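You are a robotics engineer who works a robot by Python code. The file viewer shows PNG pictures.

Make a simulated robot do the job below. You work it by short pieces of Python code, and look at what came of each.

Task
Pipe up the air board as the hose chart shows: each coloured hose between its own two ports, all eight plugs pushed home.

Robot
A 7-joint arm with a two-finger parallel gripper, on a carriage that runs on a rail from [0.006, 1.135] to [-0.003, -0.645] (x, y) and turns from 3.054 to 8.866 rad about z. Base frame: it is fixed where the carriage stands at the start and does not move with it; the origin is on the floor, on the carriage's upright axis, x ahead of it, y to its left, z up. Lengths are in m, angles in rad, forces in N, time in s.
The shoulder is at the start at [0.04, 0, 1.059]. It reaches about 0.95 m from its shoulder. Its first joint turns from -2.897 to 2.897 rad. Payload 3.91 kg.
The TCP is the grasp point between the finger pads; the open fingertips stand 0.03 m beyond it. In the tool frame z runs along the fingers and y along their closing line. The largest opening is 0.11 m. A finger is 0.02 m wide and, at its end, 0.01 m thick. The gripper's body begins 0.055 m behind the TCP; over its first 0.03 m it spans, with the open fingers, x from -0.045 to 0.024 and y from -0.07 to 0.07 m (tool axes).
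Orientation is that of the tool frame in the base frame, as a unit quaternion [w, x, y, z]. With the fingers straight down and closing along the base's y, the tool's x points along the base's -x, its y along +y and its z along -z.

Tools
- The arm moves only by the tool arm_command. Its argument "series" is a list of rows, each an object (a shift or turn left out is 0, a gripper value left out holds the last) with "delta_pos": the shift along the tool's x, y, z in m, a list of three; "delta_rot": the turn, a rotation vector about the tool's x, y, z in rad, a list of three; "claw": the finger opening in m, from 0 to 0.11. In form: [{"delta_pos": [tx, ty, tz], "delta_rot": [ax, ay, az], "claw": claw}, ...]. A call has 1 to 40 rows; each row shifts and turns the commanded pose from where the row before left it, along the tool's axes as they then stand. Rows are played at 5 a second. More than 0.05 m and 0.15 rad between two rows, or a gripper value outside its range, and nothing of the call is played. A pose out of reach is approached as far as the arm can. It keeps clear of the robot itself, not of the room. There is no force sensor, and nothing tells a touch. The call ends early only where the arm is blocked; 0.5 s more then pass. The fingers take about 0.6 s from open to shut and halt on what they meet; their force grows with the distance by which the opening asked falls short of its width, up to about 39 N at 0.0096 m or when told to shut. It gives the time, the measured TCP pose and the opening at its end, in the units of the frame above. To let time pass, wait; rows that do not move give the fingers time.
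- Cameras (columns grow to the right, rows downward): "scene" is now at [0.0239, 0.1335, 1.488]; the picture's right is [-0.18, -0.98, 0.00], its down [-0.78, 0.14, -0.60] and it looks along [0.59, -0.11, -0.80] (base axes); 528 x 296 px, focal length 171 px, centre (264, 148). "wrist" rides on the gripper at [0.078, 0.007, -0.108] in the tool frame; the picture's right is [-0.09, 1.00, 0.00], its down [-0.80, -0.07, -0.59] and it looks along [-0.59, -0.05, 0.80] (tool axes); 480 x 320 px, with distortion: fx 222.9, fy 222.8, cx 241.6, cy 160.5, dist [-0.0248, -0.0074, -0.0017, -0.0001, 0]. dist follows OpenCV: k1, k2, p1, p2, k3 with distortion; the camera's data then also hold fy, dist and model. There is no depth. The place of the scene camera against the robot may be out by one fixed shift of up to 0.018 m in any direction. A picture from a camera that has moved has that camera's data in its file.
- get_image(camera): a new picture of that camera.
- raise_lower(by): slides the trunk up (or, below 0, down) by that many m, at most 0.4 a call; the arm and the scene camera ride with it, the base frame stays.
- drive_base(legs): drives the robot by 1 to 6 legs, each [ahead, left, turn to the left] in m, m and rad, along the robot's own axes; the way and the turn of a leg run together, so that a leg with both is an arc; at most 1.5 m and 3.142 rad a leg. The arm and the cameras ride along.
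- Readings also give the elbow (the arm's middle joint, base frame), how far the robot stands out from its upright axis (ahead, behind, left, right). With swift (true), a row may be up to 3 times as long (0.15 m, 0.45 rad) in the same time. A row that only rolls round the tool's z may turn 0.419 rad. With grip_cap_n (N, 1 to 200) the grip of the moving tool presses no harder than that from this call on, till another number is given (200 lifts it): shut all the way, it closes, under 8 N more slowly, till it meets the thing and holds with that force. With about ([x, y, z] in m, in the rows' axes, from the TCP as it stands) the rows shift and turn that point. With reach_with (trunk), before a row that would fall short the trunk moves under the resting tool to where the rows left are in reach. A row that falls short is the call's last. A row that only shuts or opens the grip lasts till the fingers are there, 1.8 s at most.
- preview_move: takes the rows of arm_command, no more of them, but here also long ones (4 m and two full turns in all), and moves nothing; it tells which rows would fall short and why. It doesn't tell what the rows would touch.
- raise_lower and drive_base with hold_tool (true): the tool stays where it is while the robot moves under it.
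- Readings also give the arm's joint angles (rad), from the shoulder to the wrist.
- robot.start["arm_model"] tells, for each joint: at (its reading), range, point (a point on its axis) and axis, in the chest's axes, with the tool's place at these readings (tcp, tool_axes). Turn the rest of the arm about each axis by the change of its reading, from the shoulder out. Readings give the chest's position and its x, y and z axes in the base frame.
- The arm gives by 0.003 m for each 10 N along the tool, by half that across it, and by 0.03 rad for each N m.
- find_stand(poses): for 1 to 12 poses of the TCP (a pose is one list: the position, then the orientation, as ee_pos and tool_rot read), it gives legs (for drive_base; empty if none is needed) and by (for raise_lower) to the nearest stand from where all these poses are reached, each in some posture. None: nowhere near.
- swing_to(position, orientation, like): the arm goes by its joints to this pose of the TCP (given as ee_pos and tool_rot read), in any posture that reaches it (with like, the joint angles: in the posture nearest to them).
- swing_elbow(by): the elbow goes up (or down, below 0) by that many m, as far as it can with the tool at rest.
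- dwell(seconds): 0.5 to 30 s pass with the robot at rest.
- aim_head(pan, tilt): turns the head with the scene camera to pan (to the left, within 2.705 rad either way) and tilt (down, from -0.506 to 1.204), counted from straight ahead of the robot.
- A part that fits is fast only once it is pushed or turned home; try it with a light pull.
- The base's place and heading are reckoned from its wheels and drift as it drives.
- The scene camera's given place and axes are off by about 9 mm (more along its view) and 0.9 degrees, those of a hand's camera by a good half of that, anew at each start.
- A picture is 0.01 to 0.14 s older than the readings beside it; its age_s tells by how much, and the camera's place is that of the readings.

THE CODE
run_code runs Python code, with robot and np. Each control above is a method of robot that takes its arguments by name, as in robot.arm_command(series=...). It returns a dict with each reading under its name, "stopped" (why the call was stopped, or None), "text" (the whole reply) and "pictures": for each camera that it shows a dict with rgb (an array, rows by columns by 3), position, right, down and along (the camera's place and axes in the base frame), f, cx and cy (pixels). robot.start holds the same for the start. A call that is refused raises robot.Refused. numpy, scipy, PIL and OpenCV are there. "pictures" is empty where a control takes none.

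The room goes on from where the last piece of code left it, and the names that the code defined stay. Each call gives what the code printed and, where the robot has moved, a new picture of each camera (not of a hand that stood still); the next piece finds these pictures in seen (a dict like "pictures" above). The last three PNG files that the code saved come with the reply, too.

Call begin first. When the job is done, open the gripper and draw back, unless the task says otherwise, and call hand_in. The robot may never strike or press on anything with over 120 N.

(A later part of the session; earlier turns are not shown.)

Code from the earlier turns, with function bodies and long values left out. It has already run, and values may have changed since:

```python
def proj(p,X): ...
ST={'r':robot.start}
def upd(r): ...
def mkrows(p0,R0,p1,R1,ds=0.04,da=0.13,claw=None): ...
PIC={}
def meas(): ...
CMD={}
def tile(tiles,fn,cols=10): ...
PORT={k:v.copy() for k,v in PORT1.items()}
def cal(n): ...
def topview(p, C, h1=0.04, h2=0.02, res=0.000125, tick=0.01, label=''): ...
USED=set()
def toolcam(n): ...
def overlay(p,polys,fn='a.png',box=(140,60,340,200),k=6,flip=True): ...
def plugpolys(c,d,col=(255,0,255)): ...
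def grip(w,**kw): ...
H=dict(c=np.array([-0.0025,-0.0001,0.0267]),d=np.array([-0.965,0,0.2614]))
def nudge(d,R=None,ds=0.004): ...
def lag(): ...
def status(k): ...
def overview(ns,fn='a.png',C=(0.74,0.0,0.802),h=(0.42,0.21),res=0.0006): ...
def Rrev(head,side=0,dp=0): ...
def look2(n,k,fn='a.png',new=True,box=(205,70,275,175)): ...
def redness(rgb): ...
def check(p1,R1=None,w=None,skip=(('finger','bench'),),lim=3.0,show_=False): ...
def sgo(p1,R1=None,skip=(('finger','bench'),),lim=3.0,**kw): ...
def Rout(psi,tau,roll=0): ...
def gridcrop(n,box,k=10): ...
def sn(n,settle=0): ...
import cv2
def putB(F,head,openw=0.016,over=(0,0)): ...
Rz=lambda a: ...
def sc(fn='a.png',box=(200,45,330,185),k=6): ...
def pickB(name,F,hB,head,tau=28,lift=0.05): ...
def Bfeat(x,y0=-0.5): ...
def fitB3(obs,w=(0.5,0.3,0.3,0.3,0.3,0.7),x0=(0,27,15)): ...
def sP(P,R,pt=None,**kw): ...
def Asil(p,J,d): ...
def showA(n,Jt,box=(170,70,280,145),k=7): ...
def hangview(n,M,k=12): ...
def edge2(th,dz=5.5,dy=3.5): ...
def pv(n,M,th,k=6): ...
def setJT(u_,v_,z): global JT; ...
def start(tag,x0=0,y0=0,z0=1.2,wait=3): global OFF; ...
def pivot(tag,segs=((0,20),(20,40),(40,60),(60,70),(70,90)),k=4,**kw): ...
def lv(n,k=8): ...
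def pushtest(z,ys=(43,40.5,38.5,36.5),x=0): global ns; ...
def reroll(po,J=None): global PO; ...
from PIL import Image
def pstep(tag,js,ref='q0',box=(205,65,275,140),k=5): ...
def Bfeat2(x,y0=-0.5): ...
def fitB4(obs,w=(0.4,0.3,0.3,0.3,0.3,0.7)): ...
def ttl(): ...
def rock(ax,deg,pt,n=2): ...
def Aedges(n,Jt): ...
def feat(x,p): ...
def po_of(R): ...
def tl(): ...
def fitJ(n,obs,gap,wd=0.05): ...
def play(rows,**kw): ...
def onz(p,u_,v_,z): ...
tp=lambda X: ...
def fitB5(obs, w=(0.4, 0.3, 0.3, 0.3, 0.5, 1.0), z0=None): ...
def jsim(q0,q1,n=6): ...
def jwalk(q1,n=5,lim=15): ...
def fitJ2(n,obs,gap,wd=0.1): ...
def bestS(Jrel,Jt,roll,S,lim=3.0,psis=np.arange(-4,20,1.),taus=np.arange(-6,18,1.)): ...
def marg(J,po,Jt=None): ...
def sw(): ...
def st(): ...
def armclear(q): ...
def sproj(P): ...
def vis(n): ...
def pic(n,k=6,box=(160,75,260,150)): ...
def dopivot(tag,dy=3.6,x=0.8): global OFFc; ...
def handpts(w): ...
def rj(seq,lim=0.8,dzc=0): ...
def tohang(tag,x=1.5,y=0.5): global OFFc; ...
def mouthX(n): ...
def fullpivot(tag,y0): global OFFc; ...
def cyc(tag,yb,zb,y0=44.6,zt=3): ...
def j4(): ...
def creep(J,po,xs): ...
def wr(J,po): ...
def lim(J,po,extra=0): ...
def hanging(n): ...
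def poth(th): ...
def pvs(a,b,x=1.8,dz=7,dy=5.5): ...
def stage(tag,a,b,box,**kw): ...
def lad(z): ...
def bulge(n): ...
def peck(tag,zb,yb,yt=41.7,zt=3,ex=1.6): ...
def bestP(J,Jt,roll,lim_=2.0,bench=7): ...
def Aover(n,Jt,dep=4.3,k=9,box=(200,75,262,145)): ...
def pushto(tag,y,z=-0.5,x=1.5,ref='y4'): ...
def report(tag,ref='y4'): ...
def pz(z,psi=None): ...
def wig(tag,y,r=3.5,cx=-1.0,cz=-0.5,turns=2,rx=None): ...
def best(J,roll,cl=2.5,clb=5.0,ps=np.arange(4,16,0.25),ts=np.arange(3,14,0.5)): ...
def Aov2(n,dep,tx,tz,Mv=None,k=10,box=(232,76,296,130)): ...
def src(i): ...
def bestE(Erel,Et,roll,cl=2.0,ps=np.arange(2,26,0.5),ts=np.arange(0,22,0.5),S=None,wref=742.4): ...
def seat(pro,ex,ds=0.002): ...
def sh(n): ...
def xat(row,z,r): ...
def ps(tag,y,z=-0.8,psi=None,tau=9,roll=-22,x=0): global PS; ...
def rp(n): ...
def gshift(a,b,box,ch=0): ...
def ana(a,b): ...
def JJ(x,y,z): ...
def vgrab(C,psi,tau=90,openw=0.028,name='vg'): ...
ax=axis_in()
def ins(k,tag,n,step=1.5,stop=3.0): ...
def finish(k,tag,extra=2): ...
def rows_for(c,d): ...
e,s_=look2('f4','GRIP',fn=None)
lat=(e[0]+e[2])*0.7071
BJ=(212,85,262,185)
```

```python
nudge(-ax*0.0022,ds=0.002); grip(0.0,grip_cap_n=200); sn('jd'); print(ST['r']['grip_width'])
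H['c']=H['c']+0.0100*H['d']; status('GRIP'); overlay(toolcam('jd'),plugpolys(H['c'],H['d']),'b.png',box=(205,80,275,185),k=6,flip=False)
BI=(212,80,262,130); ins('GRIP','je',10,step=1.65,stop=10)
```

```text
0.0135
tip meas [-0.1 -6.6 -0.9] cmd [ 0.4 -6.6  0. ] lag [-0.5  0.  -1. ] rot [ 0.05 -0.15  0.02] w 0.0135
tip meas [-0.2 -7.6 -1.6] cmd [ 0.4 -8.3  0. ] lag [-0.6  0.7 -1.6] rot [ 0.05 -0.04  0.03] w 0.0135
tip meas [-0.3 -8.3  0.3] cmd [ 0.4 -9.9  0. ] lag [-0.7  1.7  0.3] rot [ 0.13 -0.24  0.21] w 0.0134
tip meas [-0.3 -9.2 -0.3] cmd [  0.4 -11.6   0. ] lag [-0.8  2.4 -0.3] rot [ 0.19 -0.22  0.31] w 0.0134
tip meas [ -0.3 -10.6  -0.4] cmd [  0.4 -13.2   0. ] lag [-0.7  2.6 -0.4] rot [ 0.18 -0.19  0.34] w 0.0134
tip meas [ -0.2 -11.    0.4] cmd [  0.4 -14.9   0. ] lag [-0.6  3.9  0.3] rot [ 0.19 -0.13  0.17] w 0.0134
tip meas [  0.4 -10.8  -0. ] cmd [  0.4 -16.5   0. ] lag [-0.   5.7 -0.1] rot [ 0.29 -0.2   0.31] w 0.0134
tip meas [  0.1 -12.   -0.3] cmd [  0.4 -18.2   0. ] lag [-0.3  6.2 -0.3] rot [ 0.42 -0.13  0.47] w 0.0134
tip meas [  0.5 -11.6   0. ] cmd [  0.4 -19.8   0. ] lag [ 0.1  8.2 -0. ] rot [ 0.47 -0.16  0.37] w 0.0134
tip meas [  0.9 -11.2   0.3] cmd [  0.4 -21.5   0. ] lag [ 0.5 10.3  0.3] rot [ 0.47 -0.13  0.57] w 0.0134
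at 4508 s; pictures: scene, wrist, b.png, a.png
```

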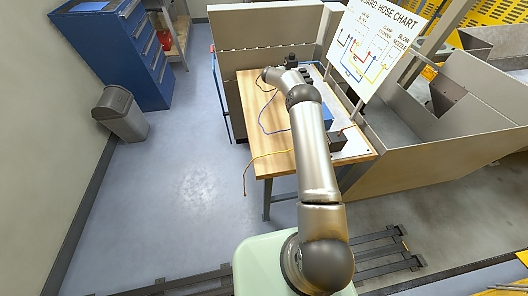

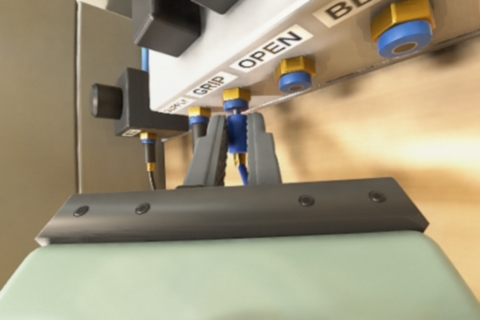

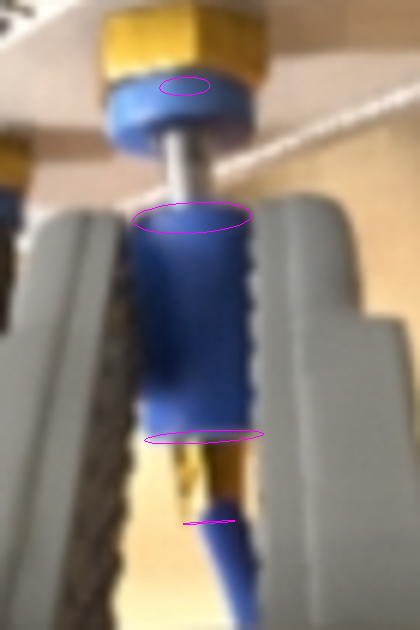

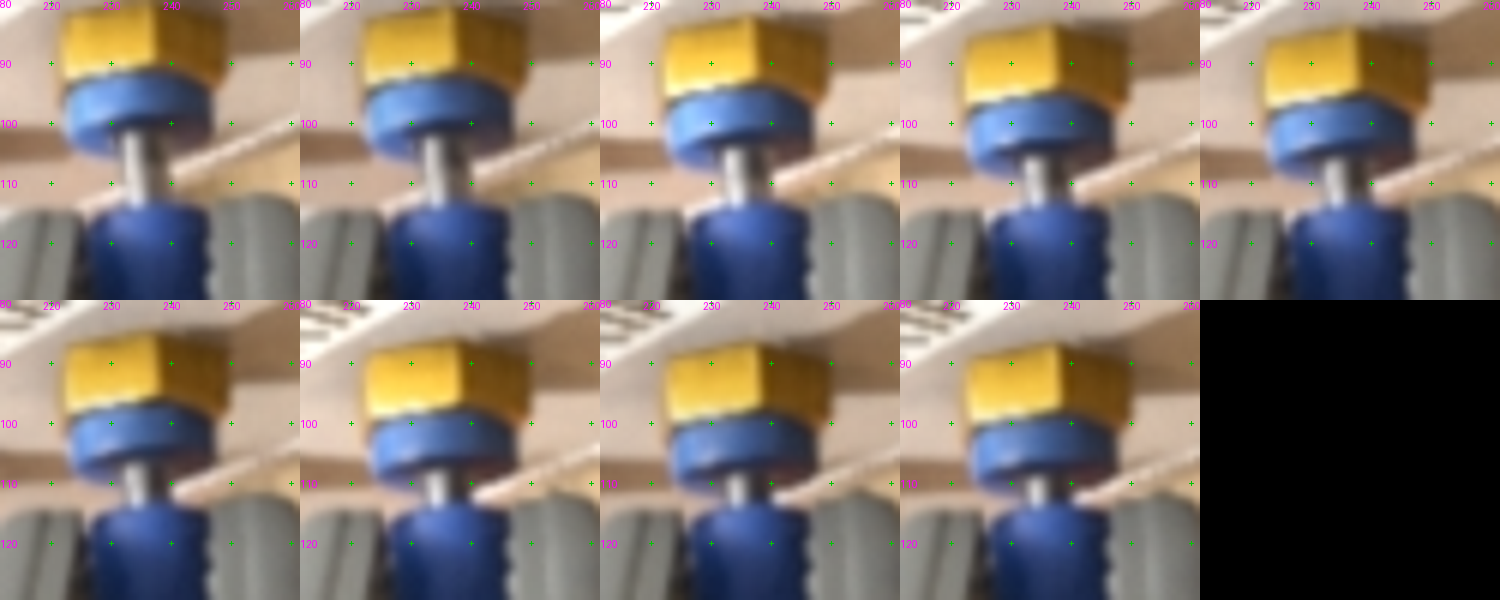

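```python
def snapin(k,tag,n=5,step=1.3):
    ims=[]
    for i in range(n):
        nudge(ax*step/1000,ds=0.002); nm='%s%d'%(tag,i); sn(nm); status(k); ims.append(gridcrop(nm,BI,6))
        tm,tc,rv=lag()
        if (tm-PORT[k])[1]<-0.0143 or (tm-tc)[1]>0.0145: break
    tile(ims,'b.png',5); return (tm-PORT[k])[1]<-0.0143
if snapin('GRIP','jf'): finish('GRIP','jg')
```

```text
tip meas [  0.5 -13.    0.6] cmd [  0.4 -22.8   0. ] lag [0.1 9.7 0.6] rot [ 0.59 -0.04  0.46] w 0.0134
tip meas [  0.6 -16.7  -0.2] cmd [  0.4 -24.1   0. ] lag [ 0.2  7.4 -0.3] rot [ 0.53 -0.01  0.35] w 0.0134
tip meas [  0.4 -16.1  -0.7] cmd [  0.4 -25.3   0. ] lag [-0.   9.2 -0.8] rot [ 0.56 -0.11  0.57] w 0.0134
tip meas [  0.6 -15.8  -0.3] cmd [  0.4 -26.5   0. ] lag [ 0.2 10.7 -0.3] rot [ 0.71 -0.05  0.52] w 0.0134
tip meas [  0.4 -17.    0.6] cmd [  0.4 -16.3   0. ] lag [ 0.  -0.7  0.6] rot [ 0.21 -0.1   0.02] w 0.0134
tip meas [  0.3 -16.3  -0.1] cmd [  0.4 -12.3   0. ] lag [-0.2 -4.  -0.2] rot [-0.22 -0.05 -0.34] w 0.0134
tip meas [  0.4 -16.    0. ] cmd [  0.4 -16.3   0. ] lag [-0.   0.3 -0. ] rot [-0.   -0.02 -0.23] w 0.0134
at 4514 s; pictures: scene, wrist, b.png, a.png
```

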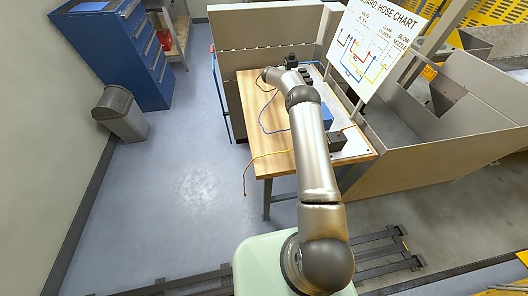

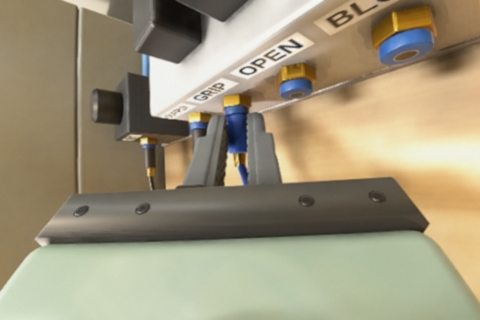

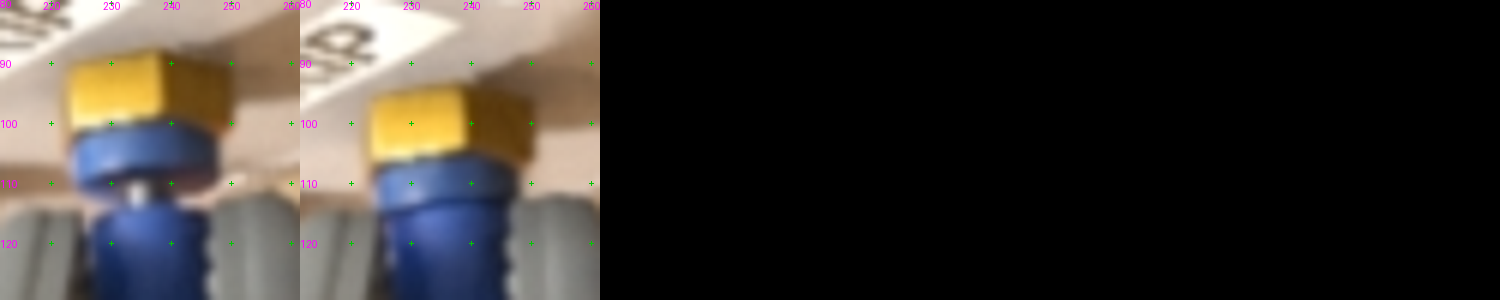

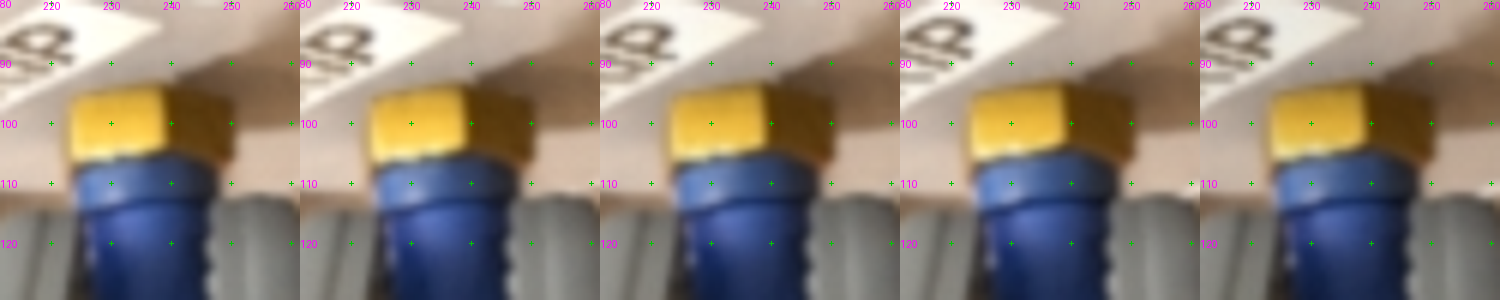

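```python
def letgo(k):
    grip(0.028); upd(robot.dwell(seconds=0.5)); R=CMD['R']
    nudge(-R[:,2]*0.012+[0,0.003,0],ds=0.005); nudge(-R[:,2]*0.03+[0,0.0,0.008],ds=0.01); sn('lg'); USED.add(k)
    gridcrop('lg',(170,50,310,180),6).save('b.png')
letgo('GRIP')
sgo(CMD['p']-CMD['R'][:,2]*0.02+[0,0,0.06],Rrev(-80,-30),ds=0.02,claw=0.09); sn('j1')
sgo([0.74,0.03,1.0],Rout(0,70,0),ds=0.03,claw=0.11); sn('j2')
sgo([0.62,0.03,1.02],Rout(0,85,0),ds=0.03); sn('j3')
sgo([0.50,0.03,1.02],Rout(0,90,0),ds=0.03); sn('j4'); st()
overview(['j2','j3','j4'],'a.png',C=(0.66,0.0,0.802),h=(0.38,0.21),res=0.0005)
```

```text
J [-547.8  153.4  104.8] cmd [-547.1  154.   102.1] po [ 94.   89.7 -94. ] q [ 1.11  0.53  1.37  1.77  2.6  -1.3   0.39] sw 527.4 [0.0012 0.0747 0.971 ]
at 4524 s; pictures: scene, wrist, b.png, a.png
```

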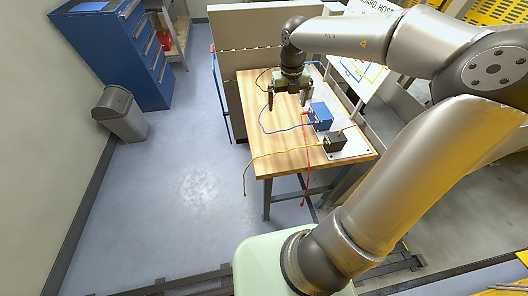

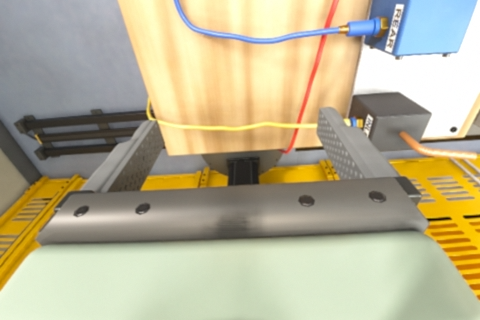

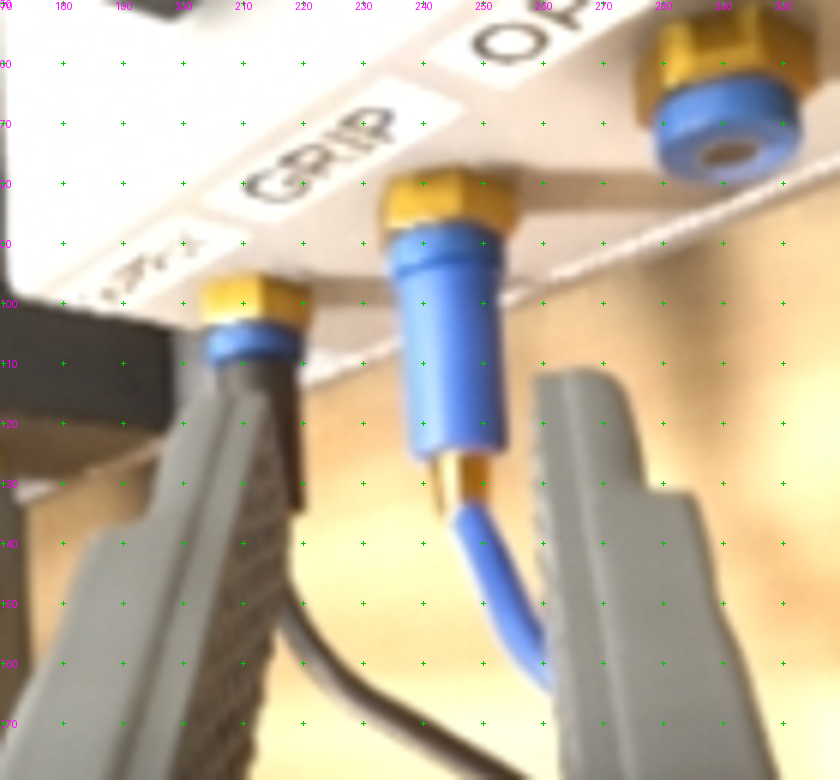

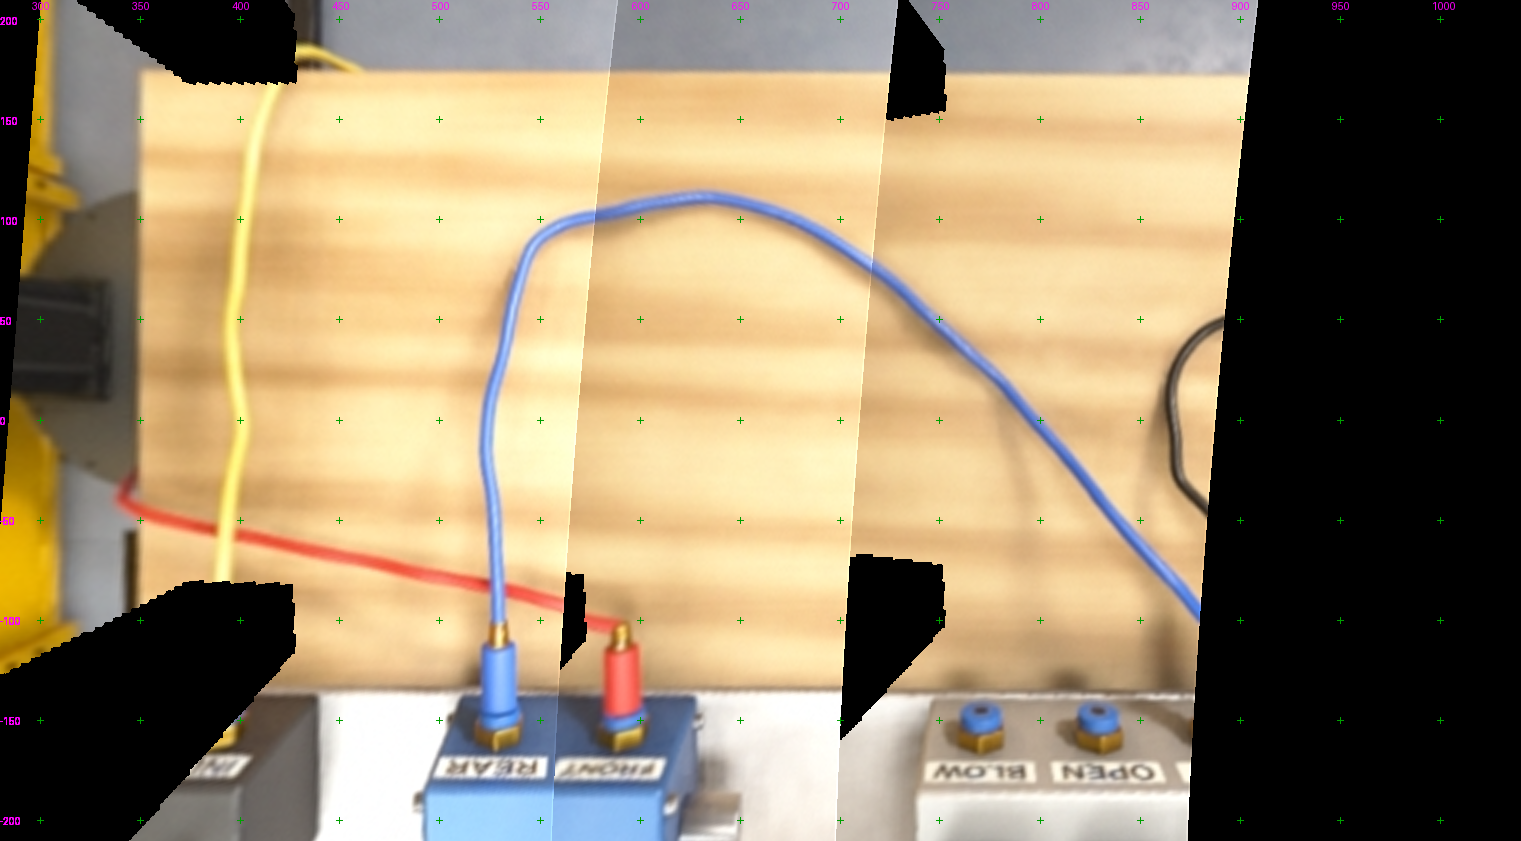

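```python
print(ST['r']['elbow'])
sgo([0.50,-0.04,0.93],Rout(0,88,0),ds=0.03,claw=0.04); sn('r0'); 
sgo([0.455,-0.055,0.885],Rout(12,85,0),ds=0.02); sn('r1'); st(); print(ST['r']['elbow'])
def redline(ns,xs,zs=np.arange(0.801,0.86,0.001),y0=(-0.12,0.1)):
    # best (y,z) for a red hose crossing the plane x = const, from several pictures
    out=[]
    for x in xs:
        ys=np.arange(y0[0],y0[1],0.0005); Y,Z=np.meshgrid(ys,zs); P=np.c_[np.full(Y.size,x),Y.ravel(),Z.ravel()]; S=np.zeros(len(P))
        for n in ns:
            p=cal(n); uv=proj(p,P); r_=redness(p['rgb']).astype(np.float32); r_=cv2.GaussianBlur(r_,(0,0),1.2)
            S+=cv2.remap(r_,uv[:,0].astype(np.float32).reshape(Y.shape),uv[:,1].astype(np.float32).reshape(Y.shape),cv2.INTER_LINEAR).ravel()
        out.append(P[S.argmax()].round(4))
    return np.array(out)
print(redline(['j3','j4','r0','r1'],(0.37,0.44,0.46,0.50,0.565)))
```

```text
[0.1646, -0.0862, 1.2926]
J [-585.6   66.5  -33.6] cmd [-586.    66.8  -33.2] po [12.6 85.1 -0.7] q [ 1.26  0.57  1.18  2.1   2.41 -0.85  0.55] sw 433.2 [0.0012 0.0748 0.971 ]
[0.1405, -0.1206, 1.2806]
[[ 0.37   -0.0475  0.803 ]
 [ 0.44   -0.0585  0.824 ]
 [ 0.46   -0.061   0.83  ]
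 [ 0.5    -0.066   0.839 ]
 [ 0.565  -0.0755  0.854 ]]
at 4527 s; pictures: scene, wrist
```

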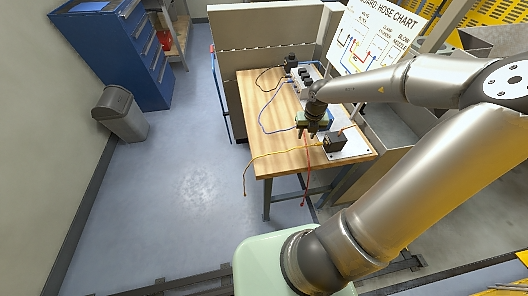

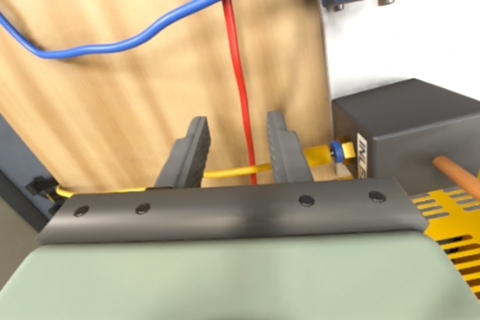

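```python
R=Rout(8,78,0); tipv=np.array([0,0,0.021])
def at(P,R): return np.array(P)-R@tipv
sgo(at([0.449,-0.060,0.855],R),R,ds=0.015,claw=0.026); sgo(at([0.449,-0.060,0.827],R),R,ds=0.008); sn('r2'); grip(0.0,grip_cap_n=15); print(ST['r']['grip_width'])
sgo(at([0.48,-0.060,0.826],R),R,ds=0.006); sgo(at([0.513,-0.058,0.822],R),R,ds=0.006); sn('r3')
grip(0.022); upd(robot.dwell(seconds=0.6)); sn('r4'); sgo(at([0.505,-0.058,0.87],R),R,ds=0.012); sgo([0.57,-0.04,0.92],Rout(0,88,0),ds=0.02,claw=0.05); sn('r5')
tile([Image.fromarray(PIC[n]['rgb']).crop((100,0,400,200)).resize((600,400)) for n in ('r2','r3','r4','r5')],'a.png',2)
```

```text
0.005
at 4541 s; pictures: scene, wrist, a.png
```

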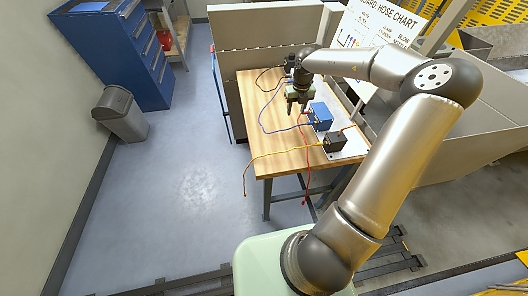

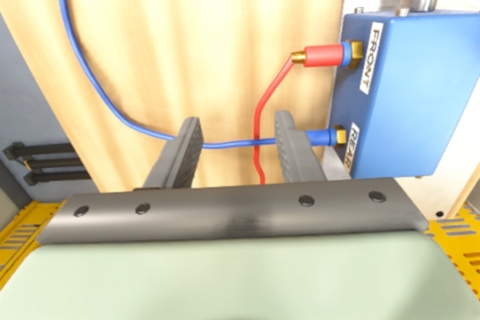

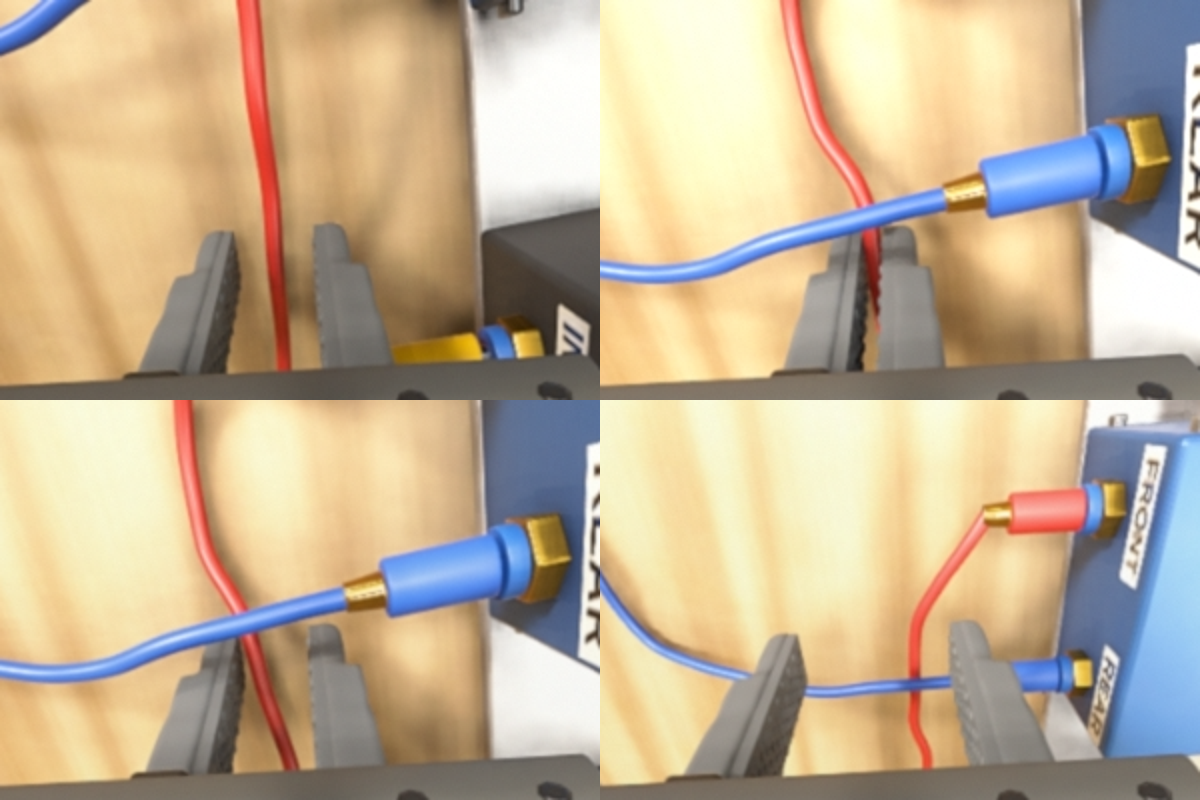

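```python
sgo([0.575,-0.052,0.88],Rout(0,88,0),ds=0.015,claw=0.035); sn('r6')
print(redline(['r4','r5','r6'],(0.50,0.52,0.555,0.565,0.575,0.585,0.595)))
topview(cal('r6'),[0.575,-0.055,0.8013],0.05,0.04,0.000125).save('a.png')
gridcrop('r2',(280,150,400,200),8).save('b.png')
```

```text
[[ 0.5    -0.053   0.817 ]
 [ 0.52   -0.0545  0.84  ]
 [ 0.555  -0.0555  0.859 ]
 [ 0.565  -0.056   0.859 ]
 [ 0.575  -0.0575  0.859 ]
 [ 0.585  -0.067   0.857 ]
 [ 0.595  -0.12    0.833 ]]
at 4544 s; pictures: scene, wrist, a.png, b.png
```

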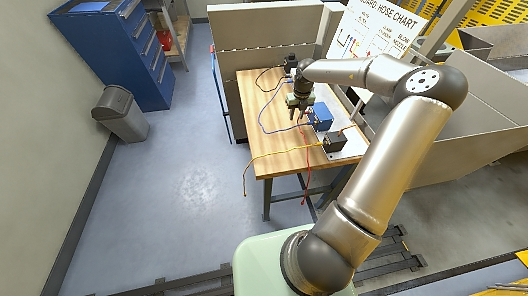

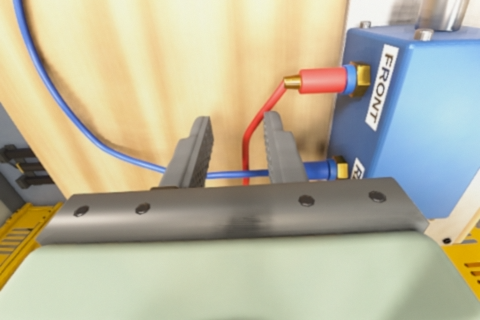

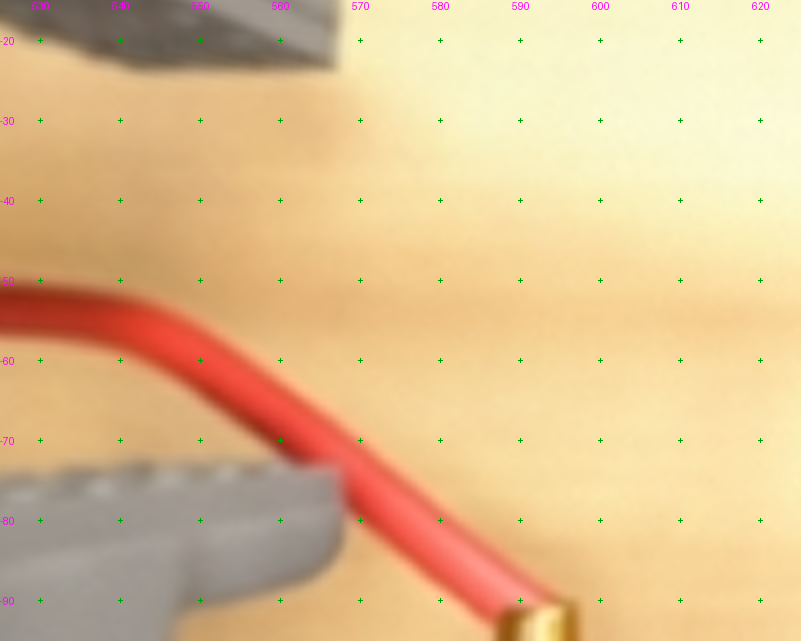

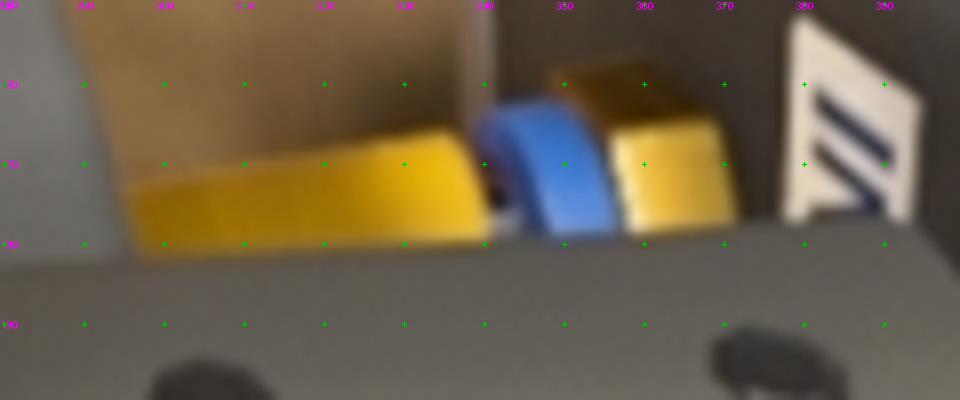

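```python
R=Rout(15,88,0)
sgo(at([0.565,-0.056,0.86],R),R,ds=0.012,claw=0.026); sgo(at([0.565,-0.056,0.826],R),R,ds=0.007); sn('s2'); grip(0.0,grip_cap_n=12); print(ST['r']['grip_width']); sn('s3')
for P,psi in (([0.580,-0.043,0.826],28),([0.600,-0.038,0.826],42),([0.622,-0.043,0.826],55)):
    R=Rout(psi,88,0); sgo(at(P,R),R,ds=0.005,da=0.06)
sn('s4'); status('OPEN')
tile([Image.fromarray(PIC[n]['rgb']).crop((100,0,400,200)).resize((600,400)) for n in ('s2','s3','s4')],'a.png',3)
```

```text
0.0057
tip meas [-187.1   64.2  -49.2] cmd [-186.8   63.7  -48.5] lag [-0.3  0.5 -0.7] rot [ 0.03 -0.01 -0.11] w 0.0061
at 4555 s; pictures: scene, wrist, a.png
```

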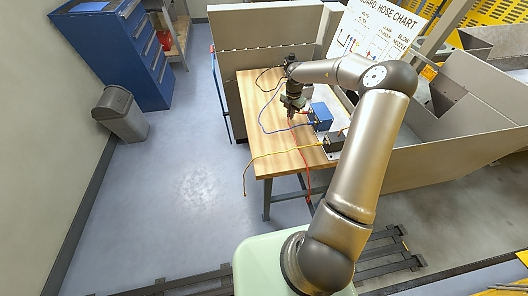

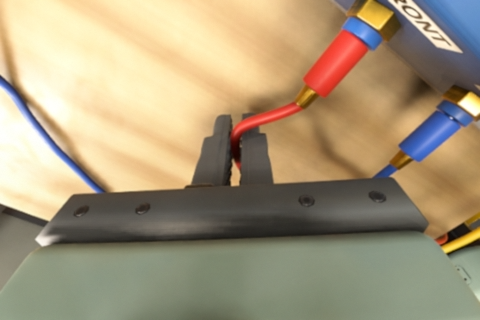

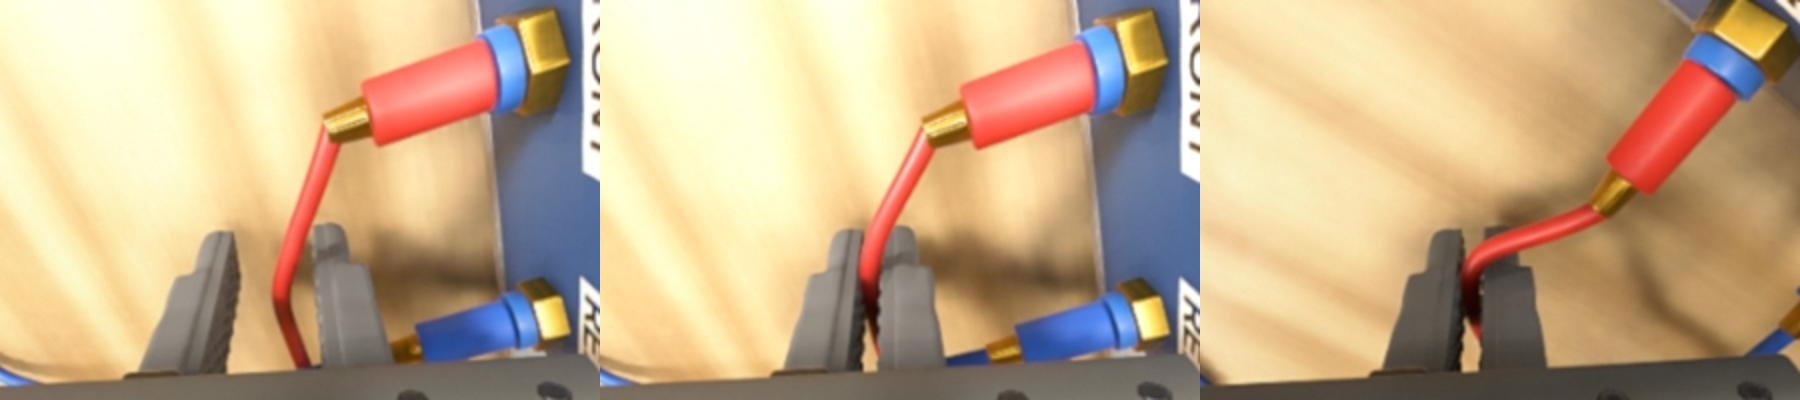

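```python
grip(0.02); upd(robot.dwell(seconds=0.6)); sn('s5'); grip(0.03); R=CMD['R']; sgo(CMD['p']+[0,0,0.045],ds=0.01); sn('s6')
sgo([0.575,-0.04,0.90],Rout(0,88,0),ds=0.02,claw=0.05); sn('s7'); sgo([0.575,-0.005,0.90],Rout(-30,88,0),ds=0.02); sn('s8')
print(redline(['s6','s7','s8'],(0.50,0.52,0.555,0.565,0.575,0.585),y0=(-0.075,0.05)))
tile([Image.fromarray(PIC[n]['rgb']).crop((100,0,400,200)).resize((600,400)) for n in ('s5','s6','s7','s8')],'a.png',2)
```

```text
[[ 0.5    -0.037   0.833 ]
 [ 0.52   -0.0335  0.84  ]
 [ 0.555  -0.0345  0.841 ]
 [ 0.565  -0.036   0.841 ]
 [ 0.575  -0.037   0.843 ]
 [ 0.585  -0.0145  0.801 ]]
at 4565 s; pictures: scene, wrist, a.png
```

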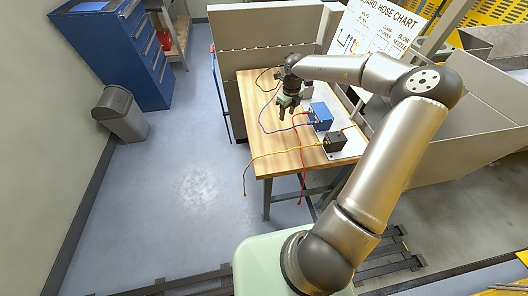

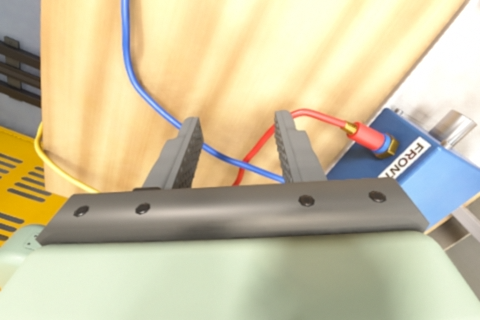

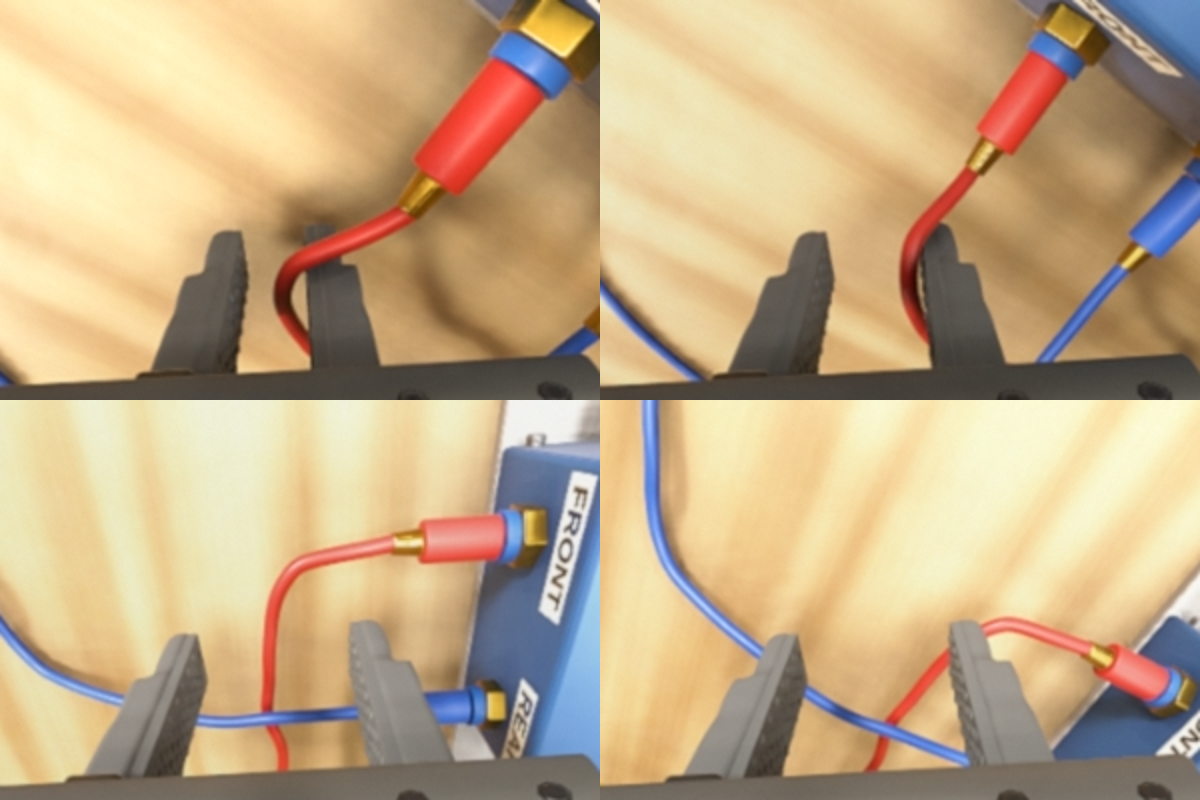

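```python
def pullred(P0,psi0,path,tag,zs=0.826):
    R=Rout(psi0,88,0)
    sgo(at([P0[0],P0[1],0.865],R),R,ds=0.015,claw=0.026); sgo(at([P0[0],P0[1],zs],R),R,ds=0.008); sn(tag+'0'); grip(0.0,grip_cap_n=14); w=ST['r']['grip_width']; print(w)
    if w<0.003: return
    for P,psi in path:
        R=Rout(psi,88,0); sgo(at(P,R),R,ds=0.006,da=0.06)
    sn(tag+'1'); p,R_=meas(); print('lag',((p-CMD['p'])*1000).round(1))
    grip(0.02); upd(robot.dwell(seconds=0.6)); grip(0.03); sn(tag+'2'); sgo(CMD['p']+[0,0,0.05],ds=0.01)
    sgo([0.585,-0.03,0.905],Rout(0,88,0),ds=0.02,claw=0.06); sn(tag+'3'); sgo([0.58,0.01,0.905],Rout(-30,88,0),ds=0.02); sn(tag+'4')
    print(redline([tag+'3',tag+'4'],(0.50,0.52,0.555,0.565,0.575),y0=(-0.075,0.08)))
    tile([Image.fromarray(PIC[tag+n]['rgb']).crop((100,0,400,200)).resize((600,400)) for n in '0134'],'a.png',2)
pullred((0.559,-0.035),5,(([0.585,-0.015,0.824],10),([0.615,-0.007,0.822],25),([0.645,-0.016,0.820],45)),'t')
```

```text
0.0049
go err mm [-2.  -6.8 -0.4] deg [-0.13  0.03 -0.4 ]
go err mm [-2.7 -4.2 -1.2] deg [-0.54  0.2  -0.41]
lag [-2.1 -3.1 -0.9]
go err mm [ 2.2  5.2 -0.4] deg [-0.05 -0.38  0.39]
[[ 0.5    -0.0265  0.825 ]
 [ 0.52   -0.028   0.818 ]
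 [ 0.555  -0.0225  0.833 ]
 [ 0.565  -0.0225  0.835 ]
 [ 0.575  -0.022   0.836 ]]
at 4586 s; pictures: scene, wrist, a.png
```

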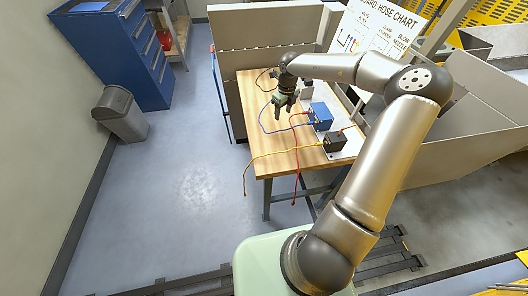

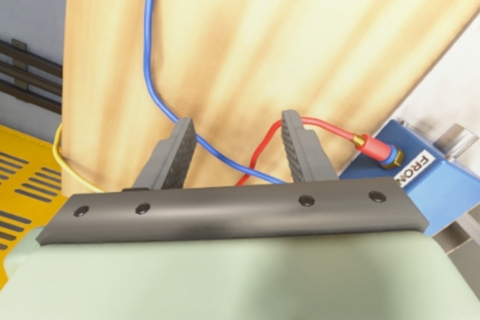

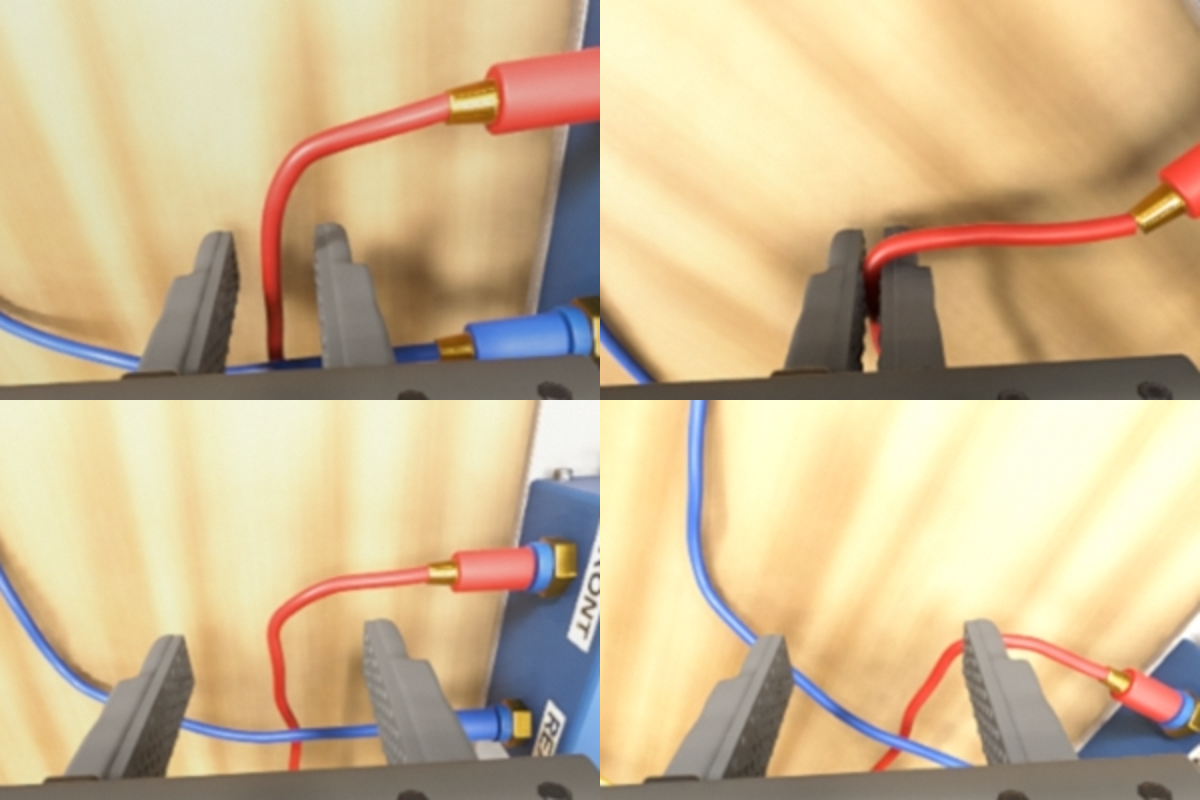

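```python
R=Rout(45,88,0)
sgo(at([0.588,-0.026,0.868],R),R,ds=0.02,claw=0.03); sn('u0')
sgo(at([0.588,-0.026,0.835],R),R,ds=0.008); sgo(at([0.588,-0.026,0.8095],R),R,ds=0.006); grip(0.02); sn('u1')
ims=[Image.fromarray(PIC[n]['rgb']).crop((100,0,400,200)).resize((600,400)) for n in ('u0','u1')]
def sweep(Ps,tag,stop=4.0):
    global ims
    for i,(P,psi) in enumerate(Ps):
        R=Rout(psi,88,0); T=at([P[0],P[1],0.8095],R); check(T,R); play(mkrows(CMD['p'],CMD['R'],T,R,0.004,0.06)); CMD['p'],CMD['R']=T,R
        lg=(meas()[0]-T)*1000; print(P,lg.round(1))
        if np.hypot(lg[0],lg[1])>stop: break
    sn(tag); ims.append(Image.fromarray(PIC[tag]['rgb']).crop((100,0,400,200)).resize((600,400)))
    return np.hypot(lg[0],lg[1])<=stop
if sweep([((0.598,y),45) for y in (-0.012,-0.002,0.008,0.018)],'u2'):
    sweep([((0.602,y),45) for y in (0.028,0.038,0.048,0.058)],'u3')
tile(ims,'a.png',2)
```

```text
(0.598, -0.012) [-0.  -2.8  0.3]
(0.598, -0.002) [ 0.5  0.9 -0.2]
(0.598, 0.008) [-0.  -1.6  0.2]
(0.598, 0.018) [-0.8 -0.1  1.2]
(0.602, 0.028) [ 0.7 -1.   0.8]
(0.602, 0.038) [ 0.2  0.  -0.6]
(0.602, 0.048) [-0.5  0.8  0.9]
(0.602, 0.058) [ 0.2 -0.2  1.4]
at 4606 s; pictures: scene, wrist, a.png
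```

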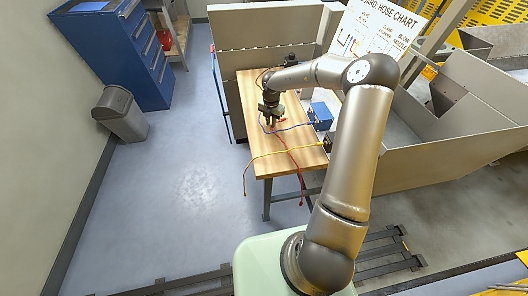

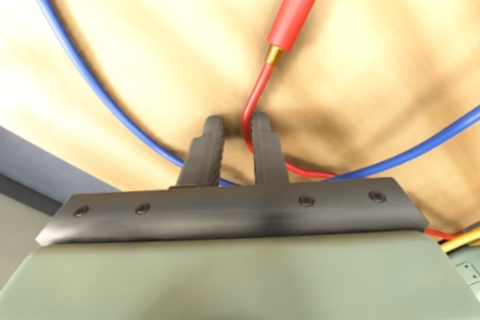

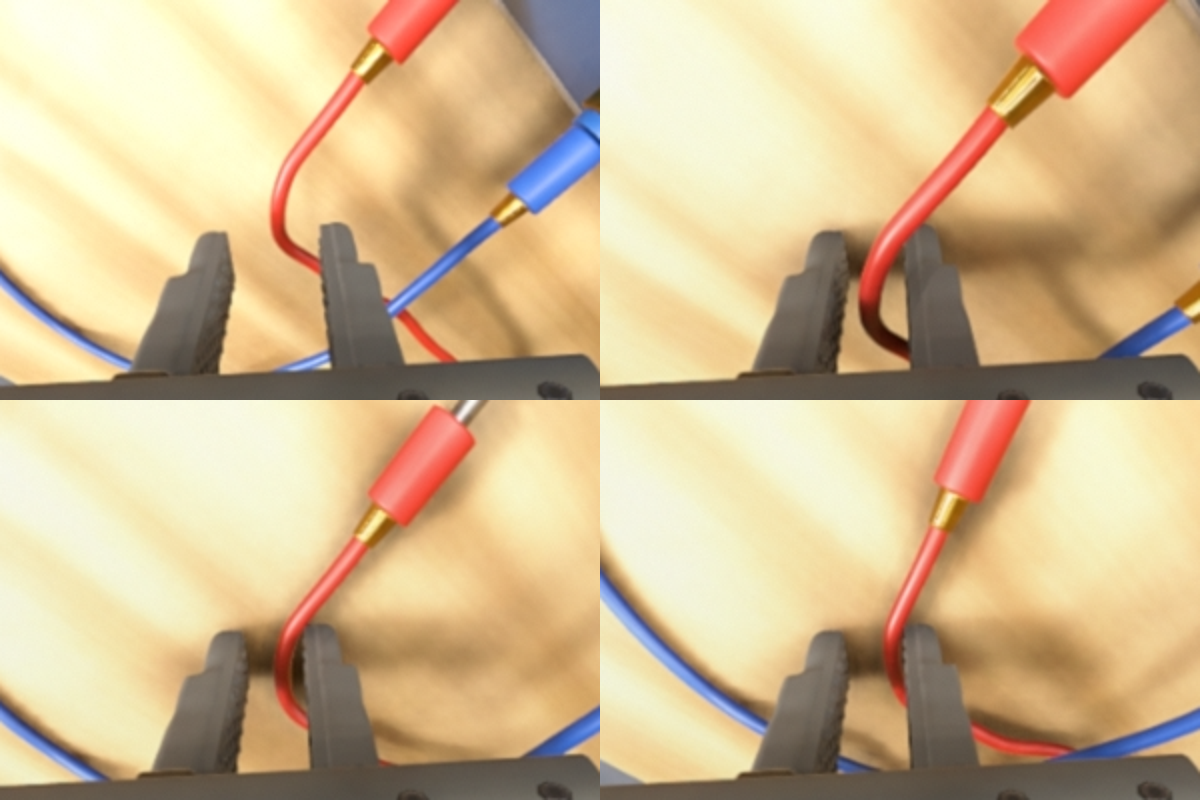

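```python
USED.discard('FRONT')
grip(0.0,grip_cap_n=25); print(ST['r']['grip_width'])
def drag(Ps,stop=3.0,ds=0.008):
    for P,po in Ps:
        R=Rout(*po); T=at(P,R); check(T,R); play(mkrows(CMD['p'],CMD['R'],T,R,ds,0.08)); CMD['p'],CMD['R']=T,R
        lg=(meas()[0]-T)*1000; print(P,lg.round(1))
        if np.linalg.norm(lg)>stop: return False
    return True
drag([([0.62,0.045,0.83],(25,86,0)),([0.66,0.02,0.84],(5,80,0)),([0.70,0.0,0.845],(0,75,0)),([0.74,-0.005,0.85],(0,70,0))],stop=3.5)
sn('v1'); sc('a.png',box=(225,70,345,220),k=6)
tile([gridcrop(n,b,6) for n,b in (('t3',(280,55,390,125)),('t4',(325,115,435,185)))],'b.png',2)
```

```text
0.0054
[0.62, 0.045, 0.83] [-0.6 -0.8  0.5]
[0.66, 0.02, 0.84] [0.4 0.6 1.1]
[0.7, 0.0, 0.845] [ 0.2 -0.2 -0.4]
[0.74, -0.005, 0.85] [-0.5 -0.9 -0.7]
at 4615 s; pictures: scene, wrist, a.png, b.png
```

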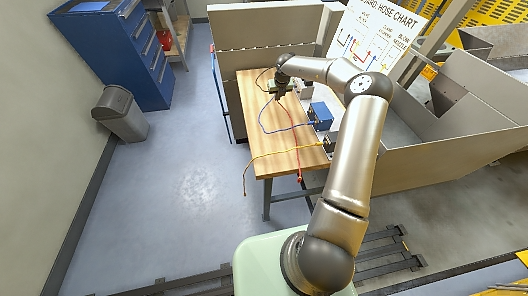

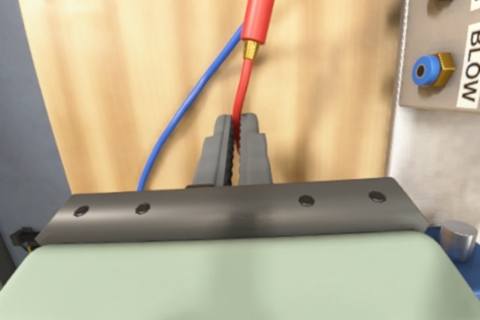

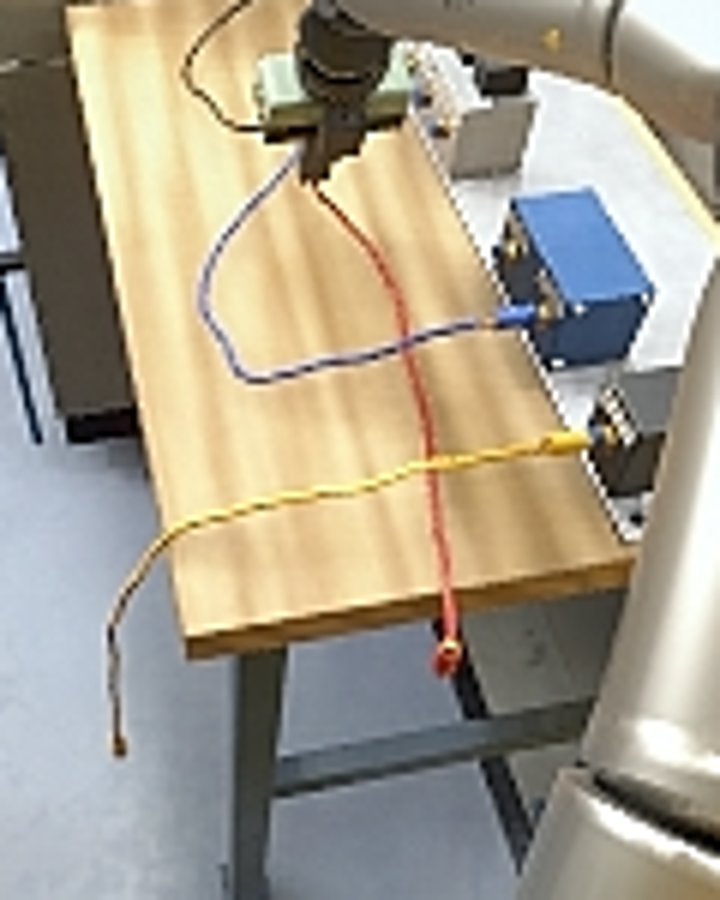

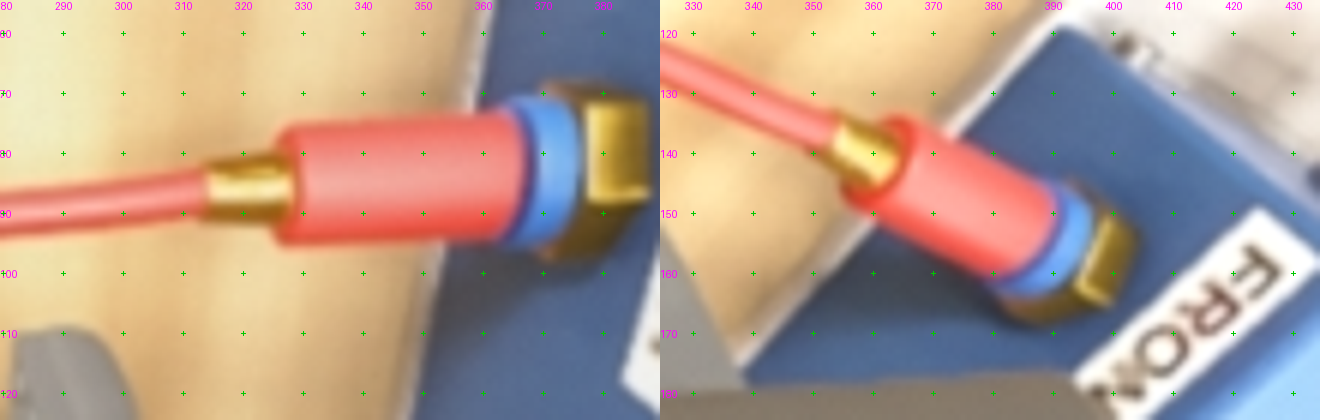

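```python
ok=drag([([0.755,-0.005,0.875],(0,68,0)),([0.775,-0.005,0.895],(0,64,0)),([0.79,-0.005,0.905],(0,62,0)),([0.805,-0.005,0.91],(0,60,0)),([0.82,-0.005,0.915],(0,58,0)),([0.835,-0.005,0.92],(0,56,0)),([0.85,-0.005,0.925],(0,54,0))],stop=3.0,ds=0.006)
sc('a.png',box=(225,70,345,220),k=6)
```

```text
[0.755, -0.005, 0.875] [-0.  -1.1  0.5]
[0.775, -0.005, 0.895] [-0.2  0.7  1. ]
[0.79, -0.005, 0.905] [ 1.   0.4 -0.1]
[0.805, -0.005, 0.91] [-1.2 -0.4 -1. ]
[0.82, -0.005, 0.915] [ 0.1 -0.2  0. ]
[0.835, -0.005, 0.92] [ 0.4  1.8 -0.3]
[0.85, -0.005, 0.925] [-0.9  1.2 -0.7]
at 4625 s; pictures: scene, wrist, a.png
```

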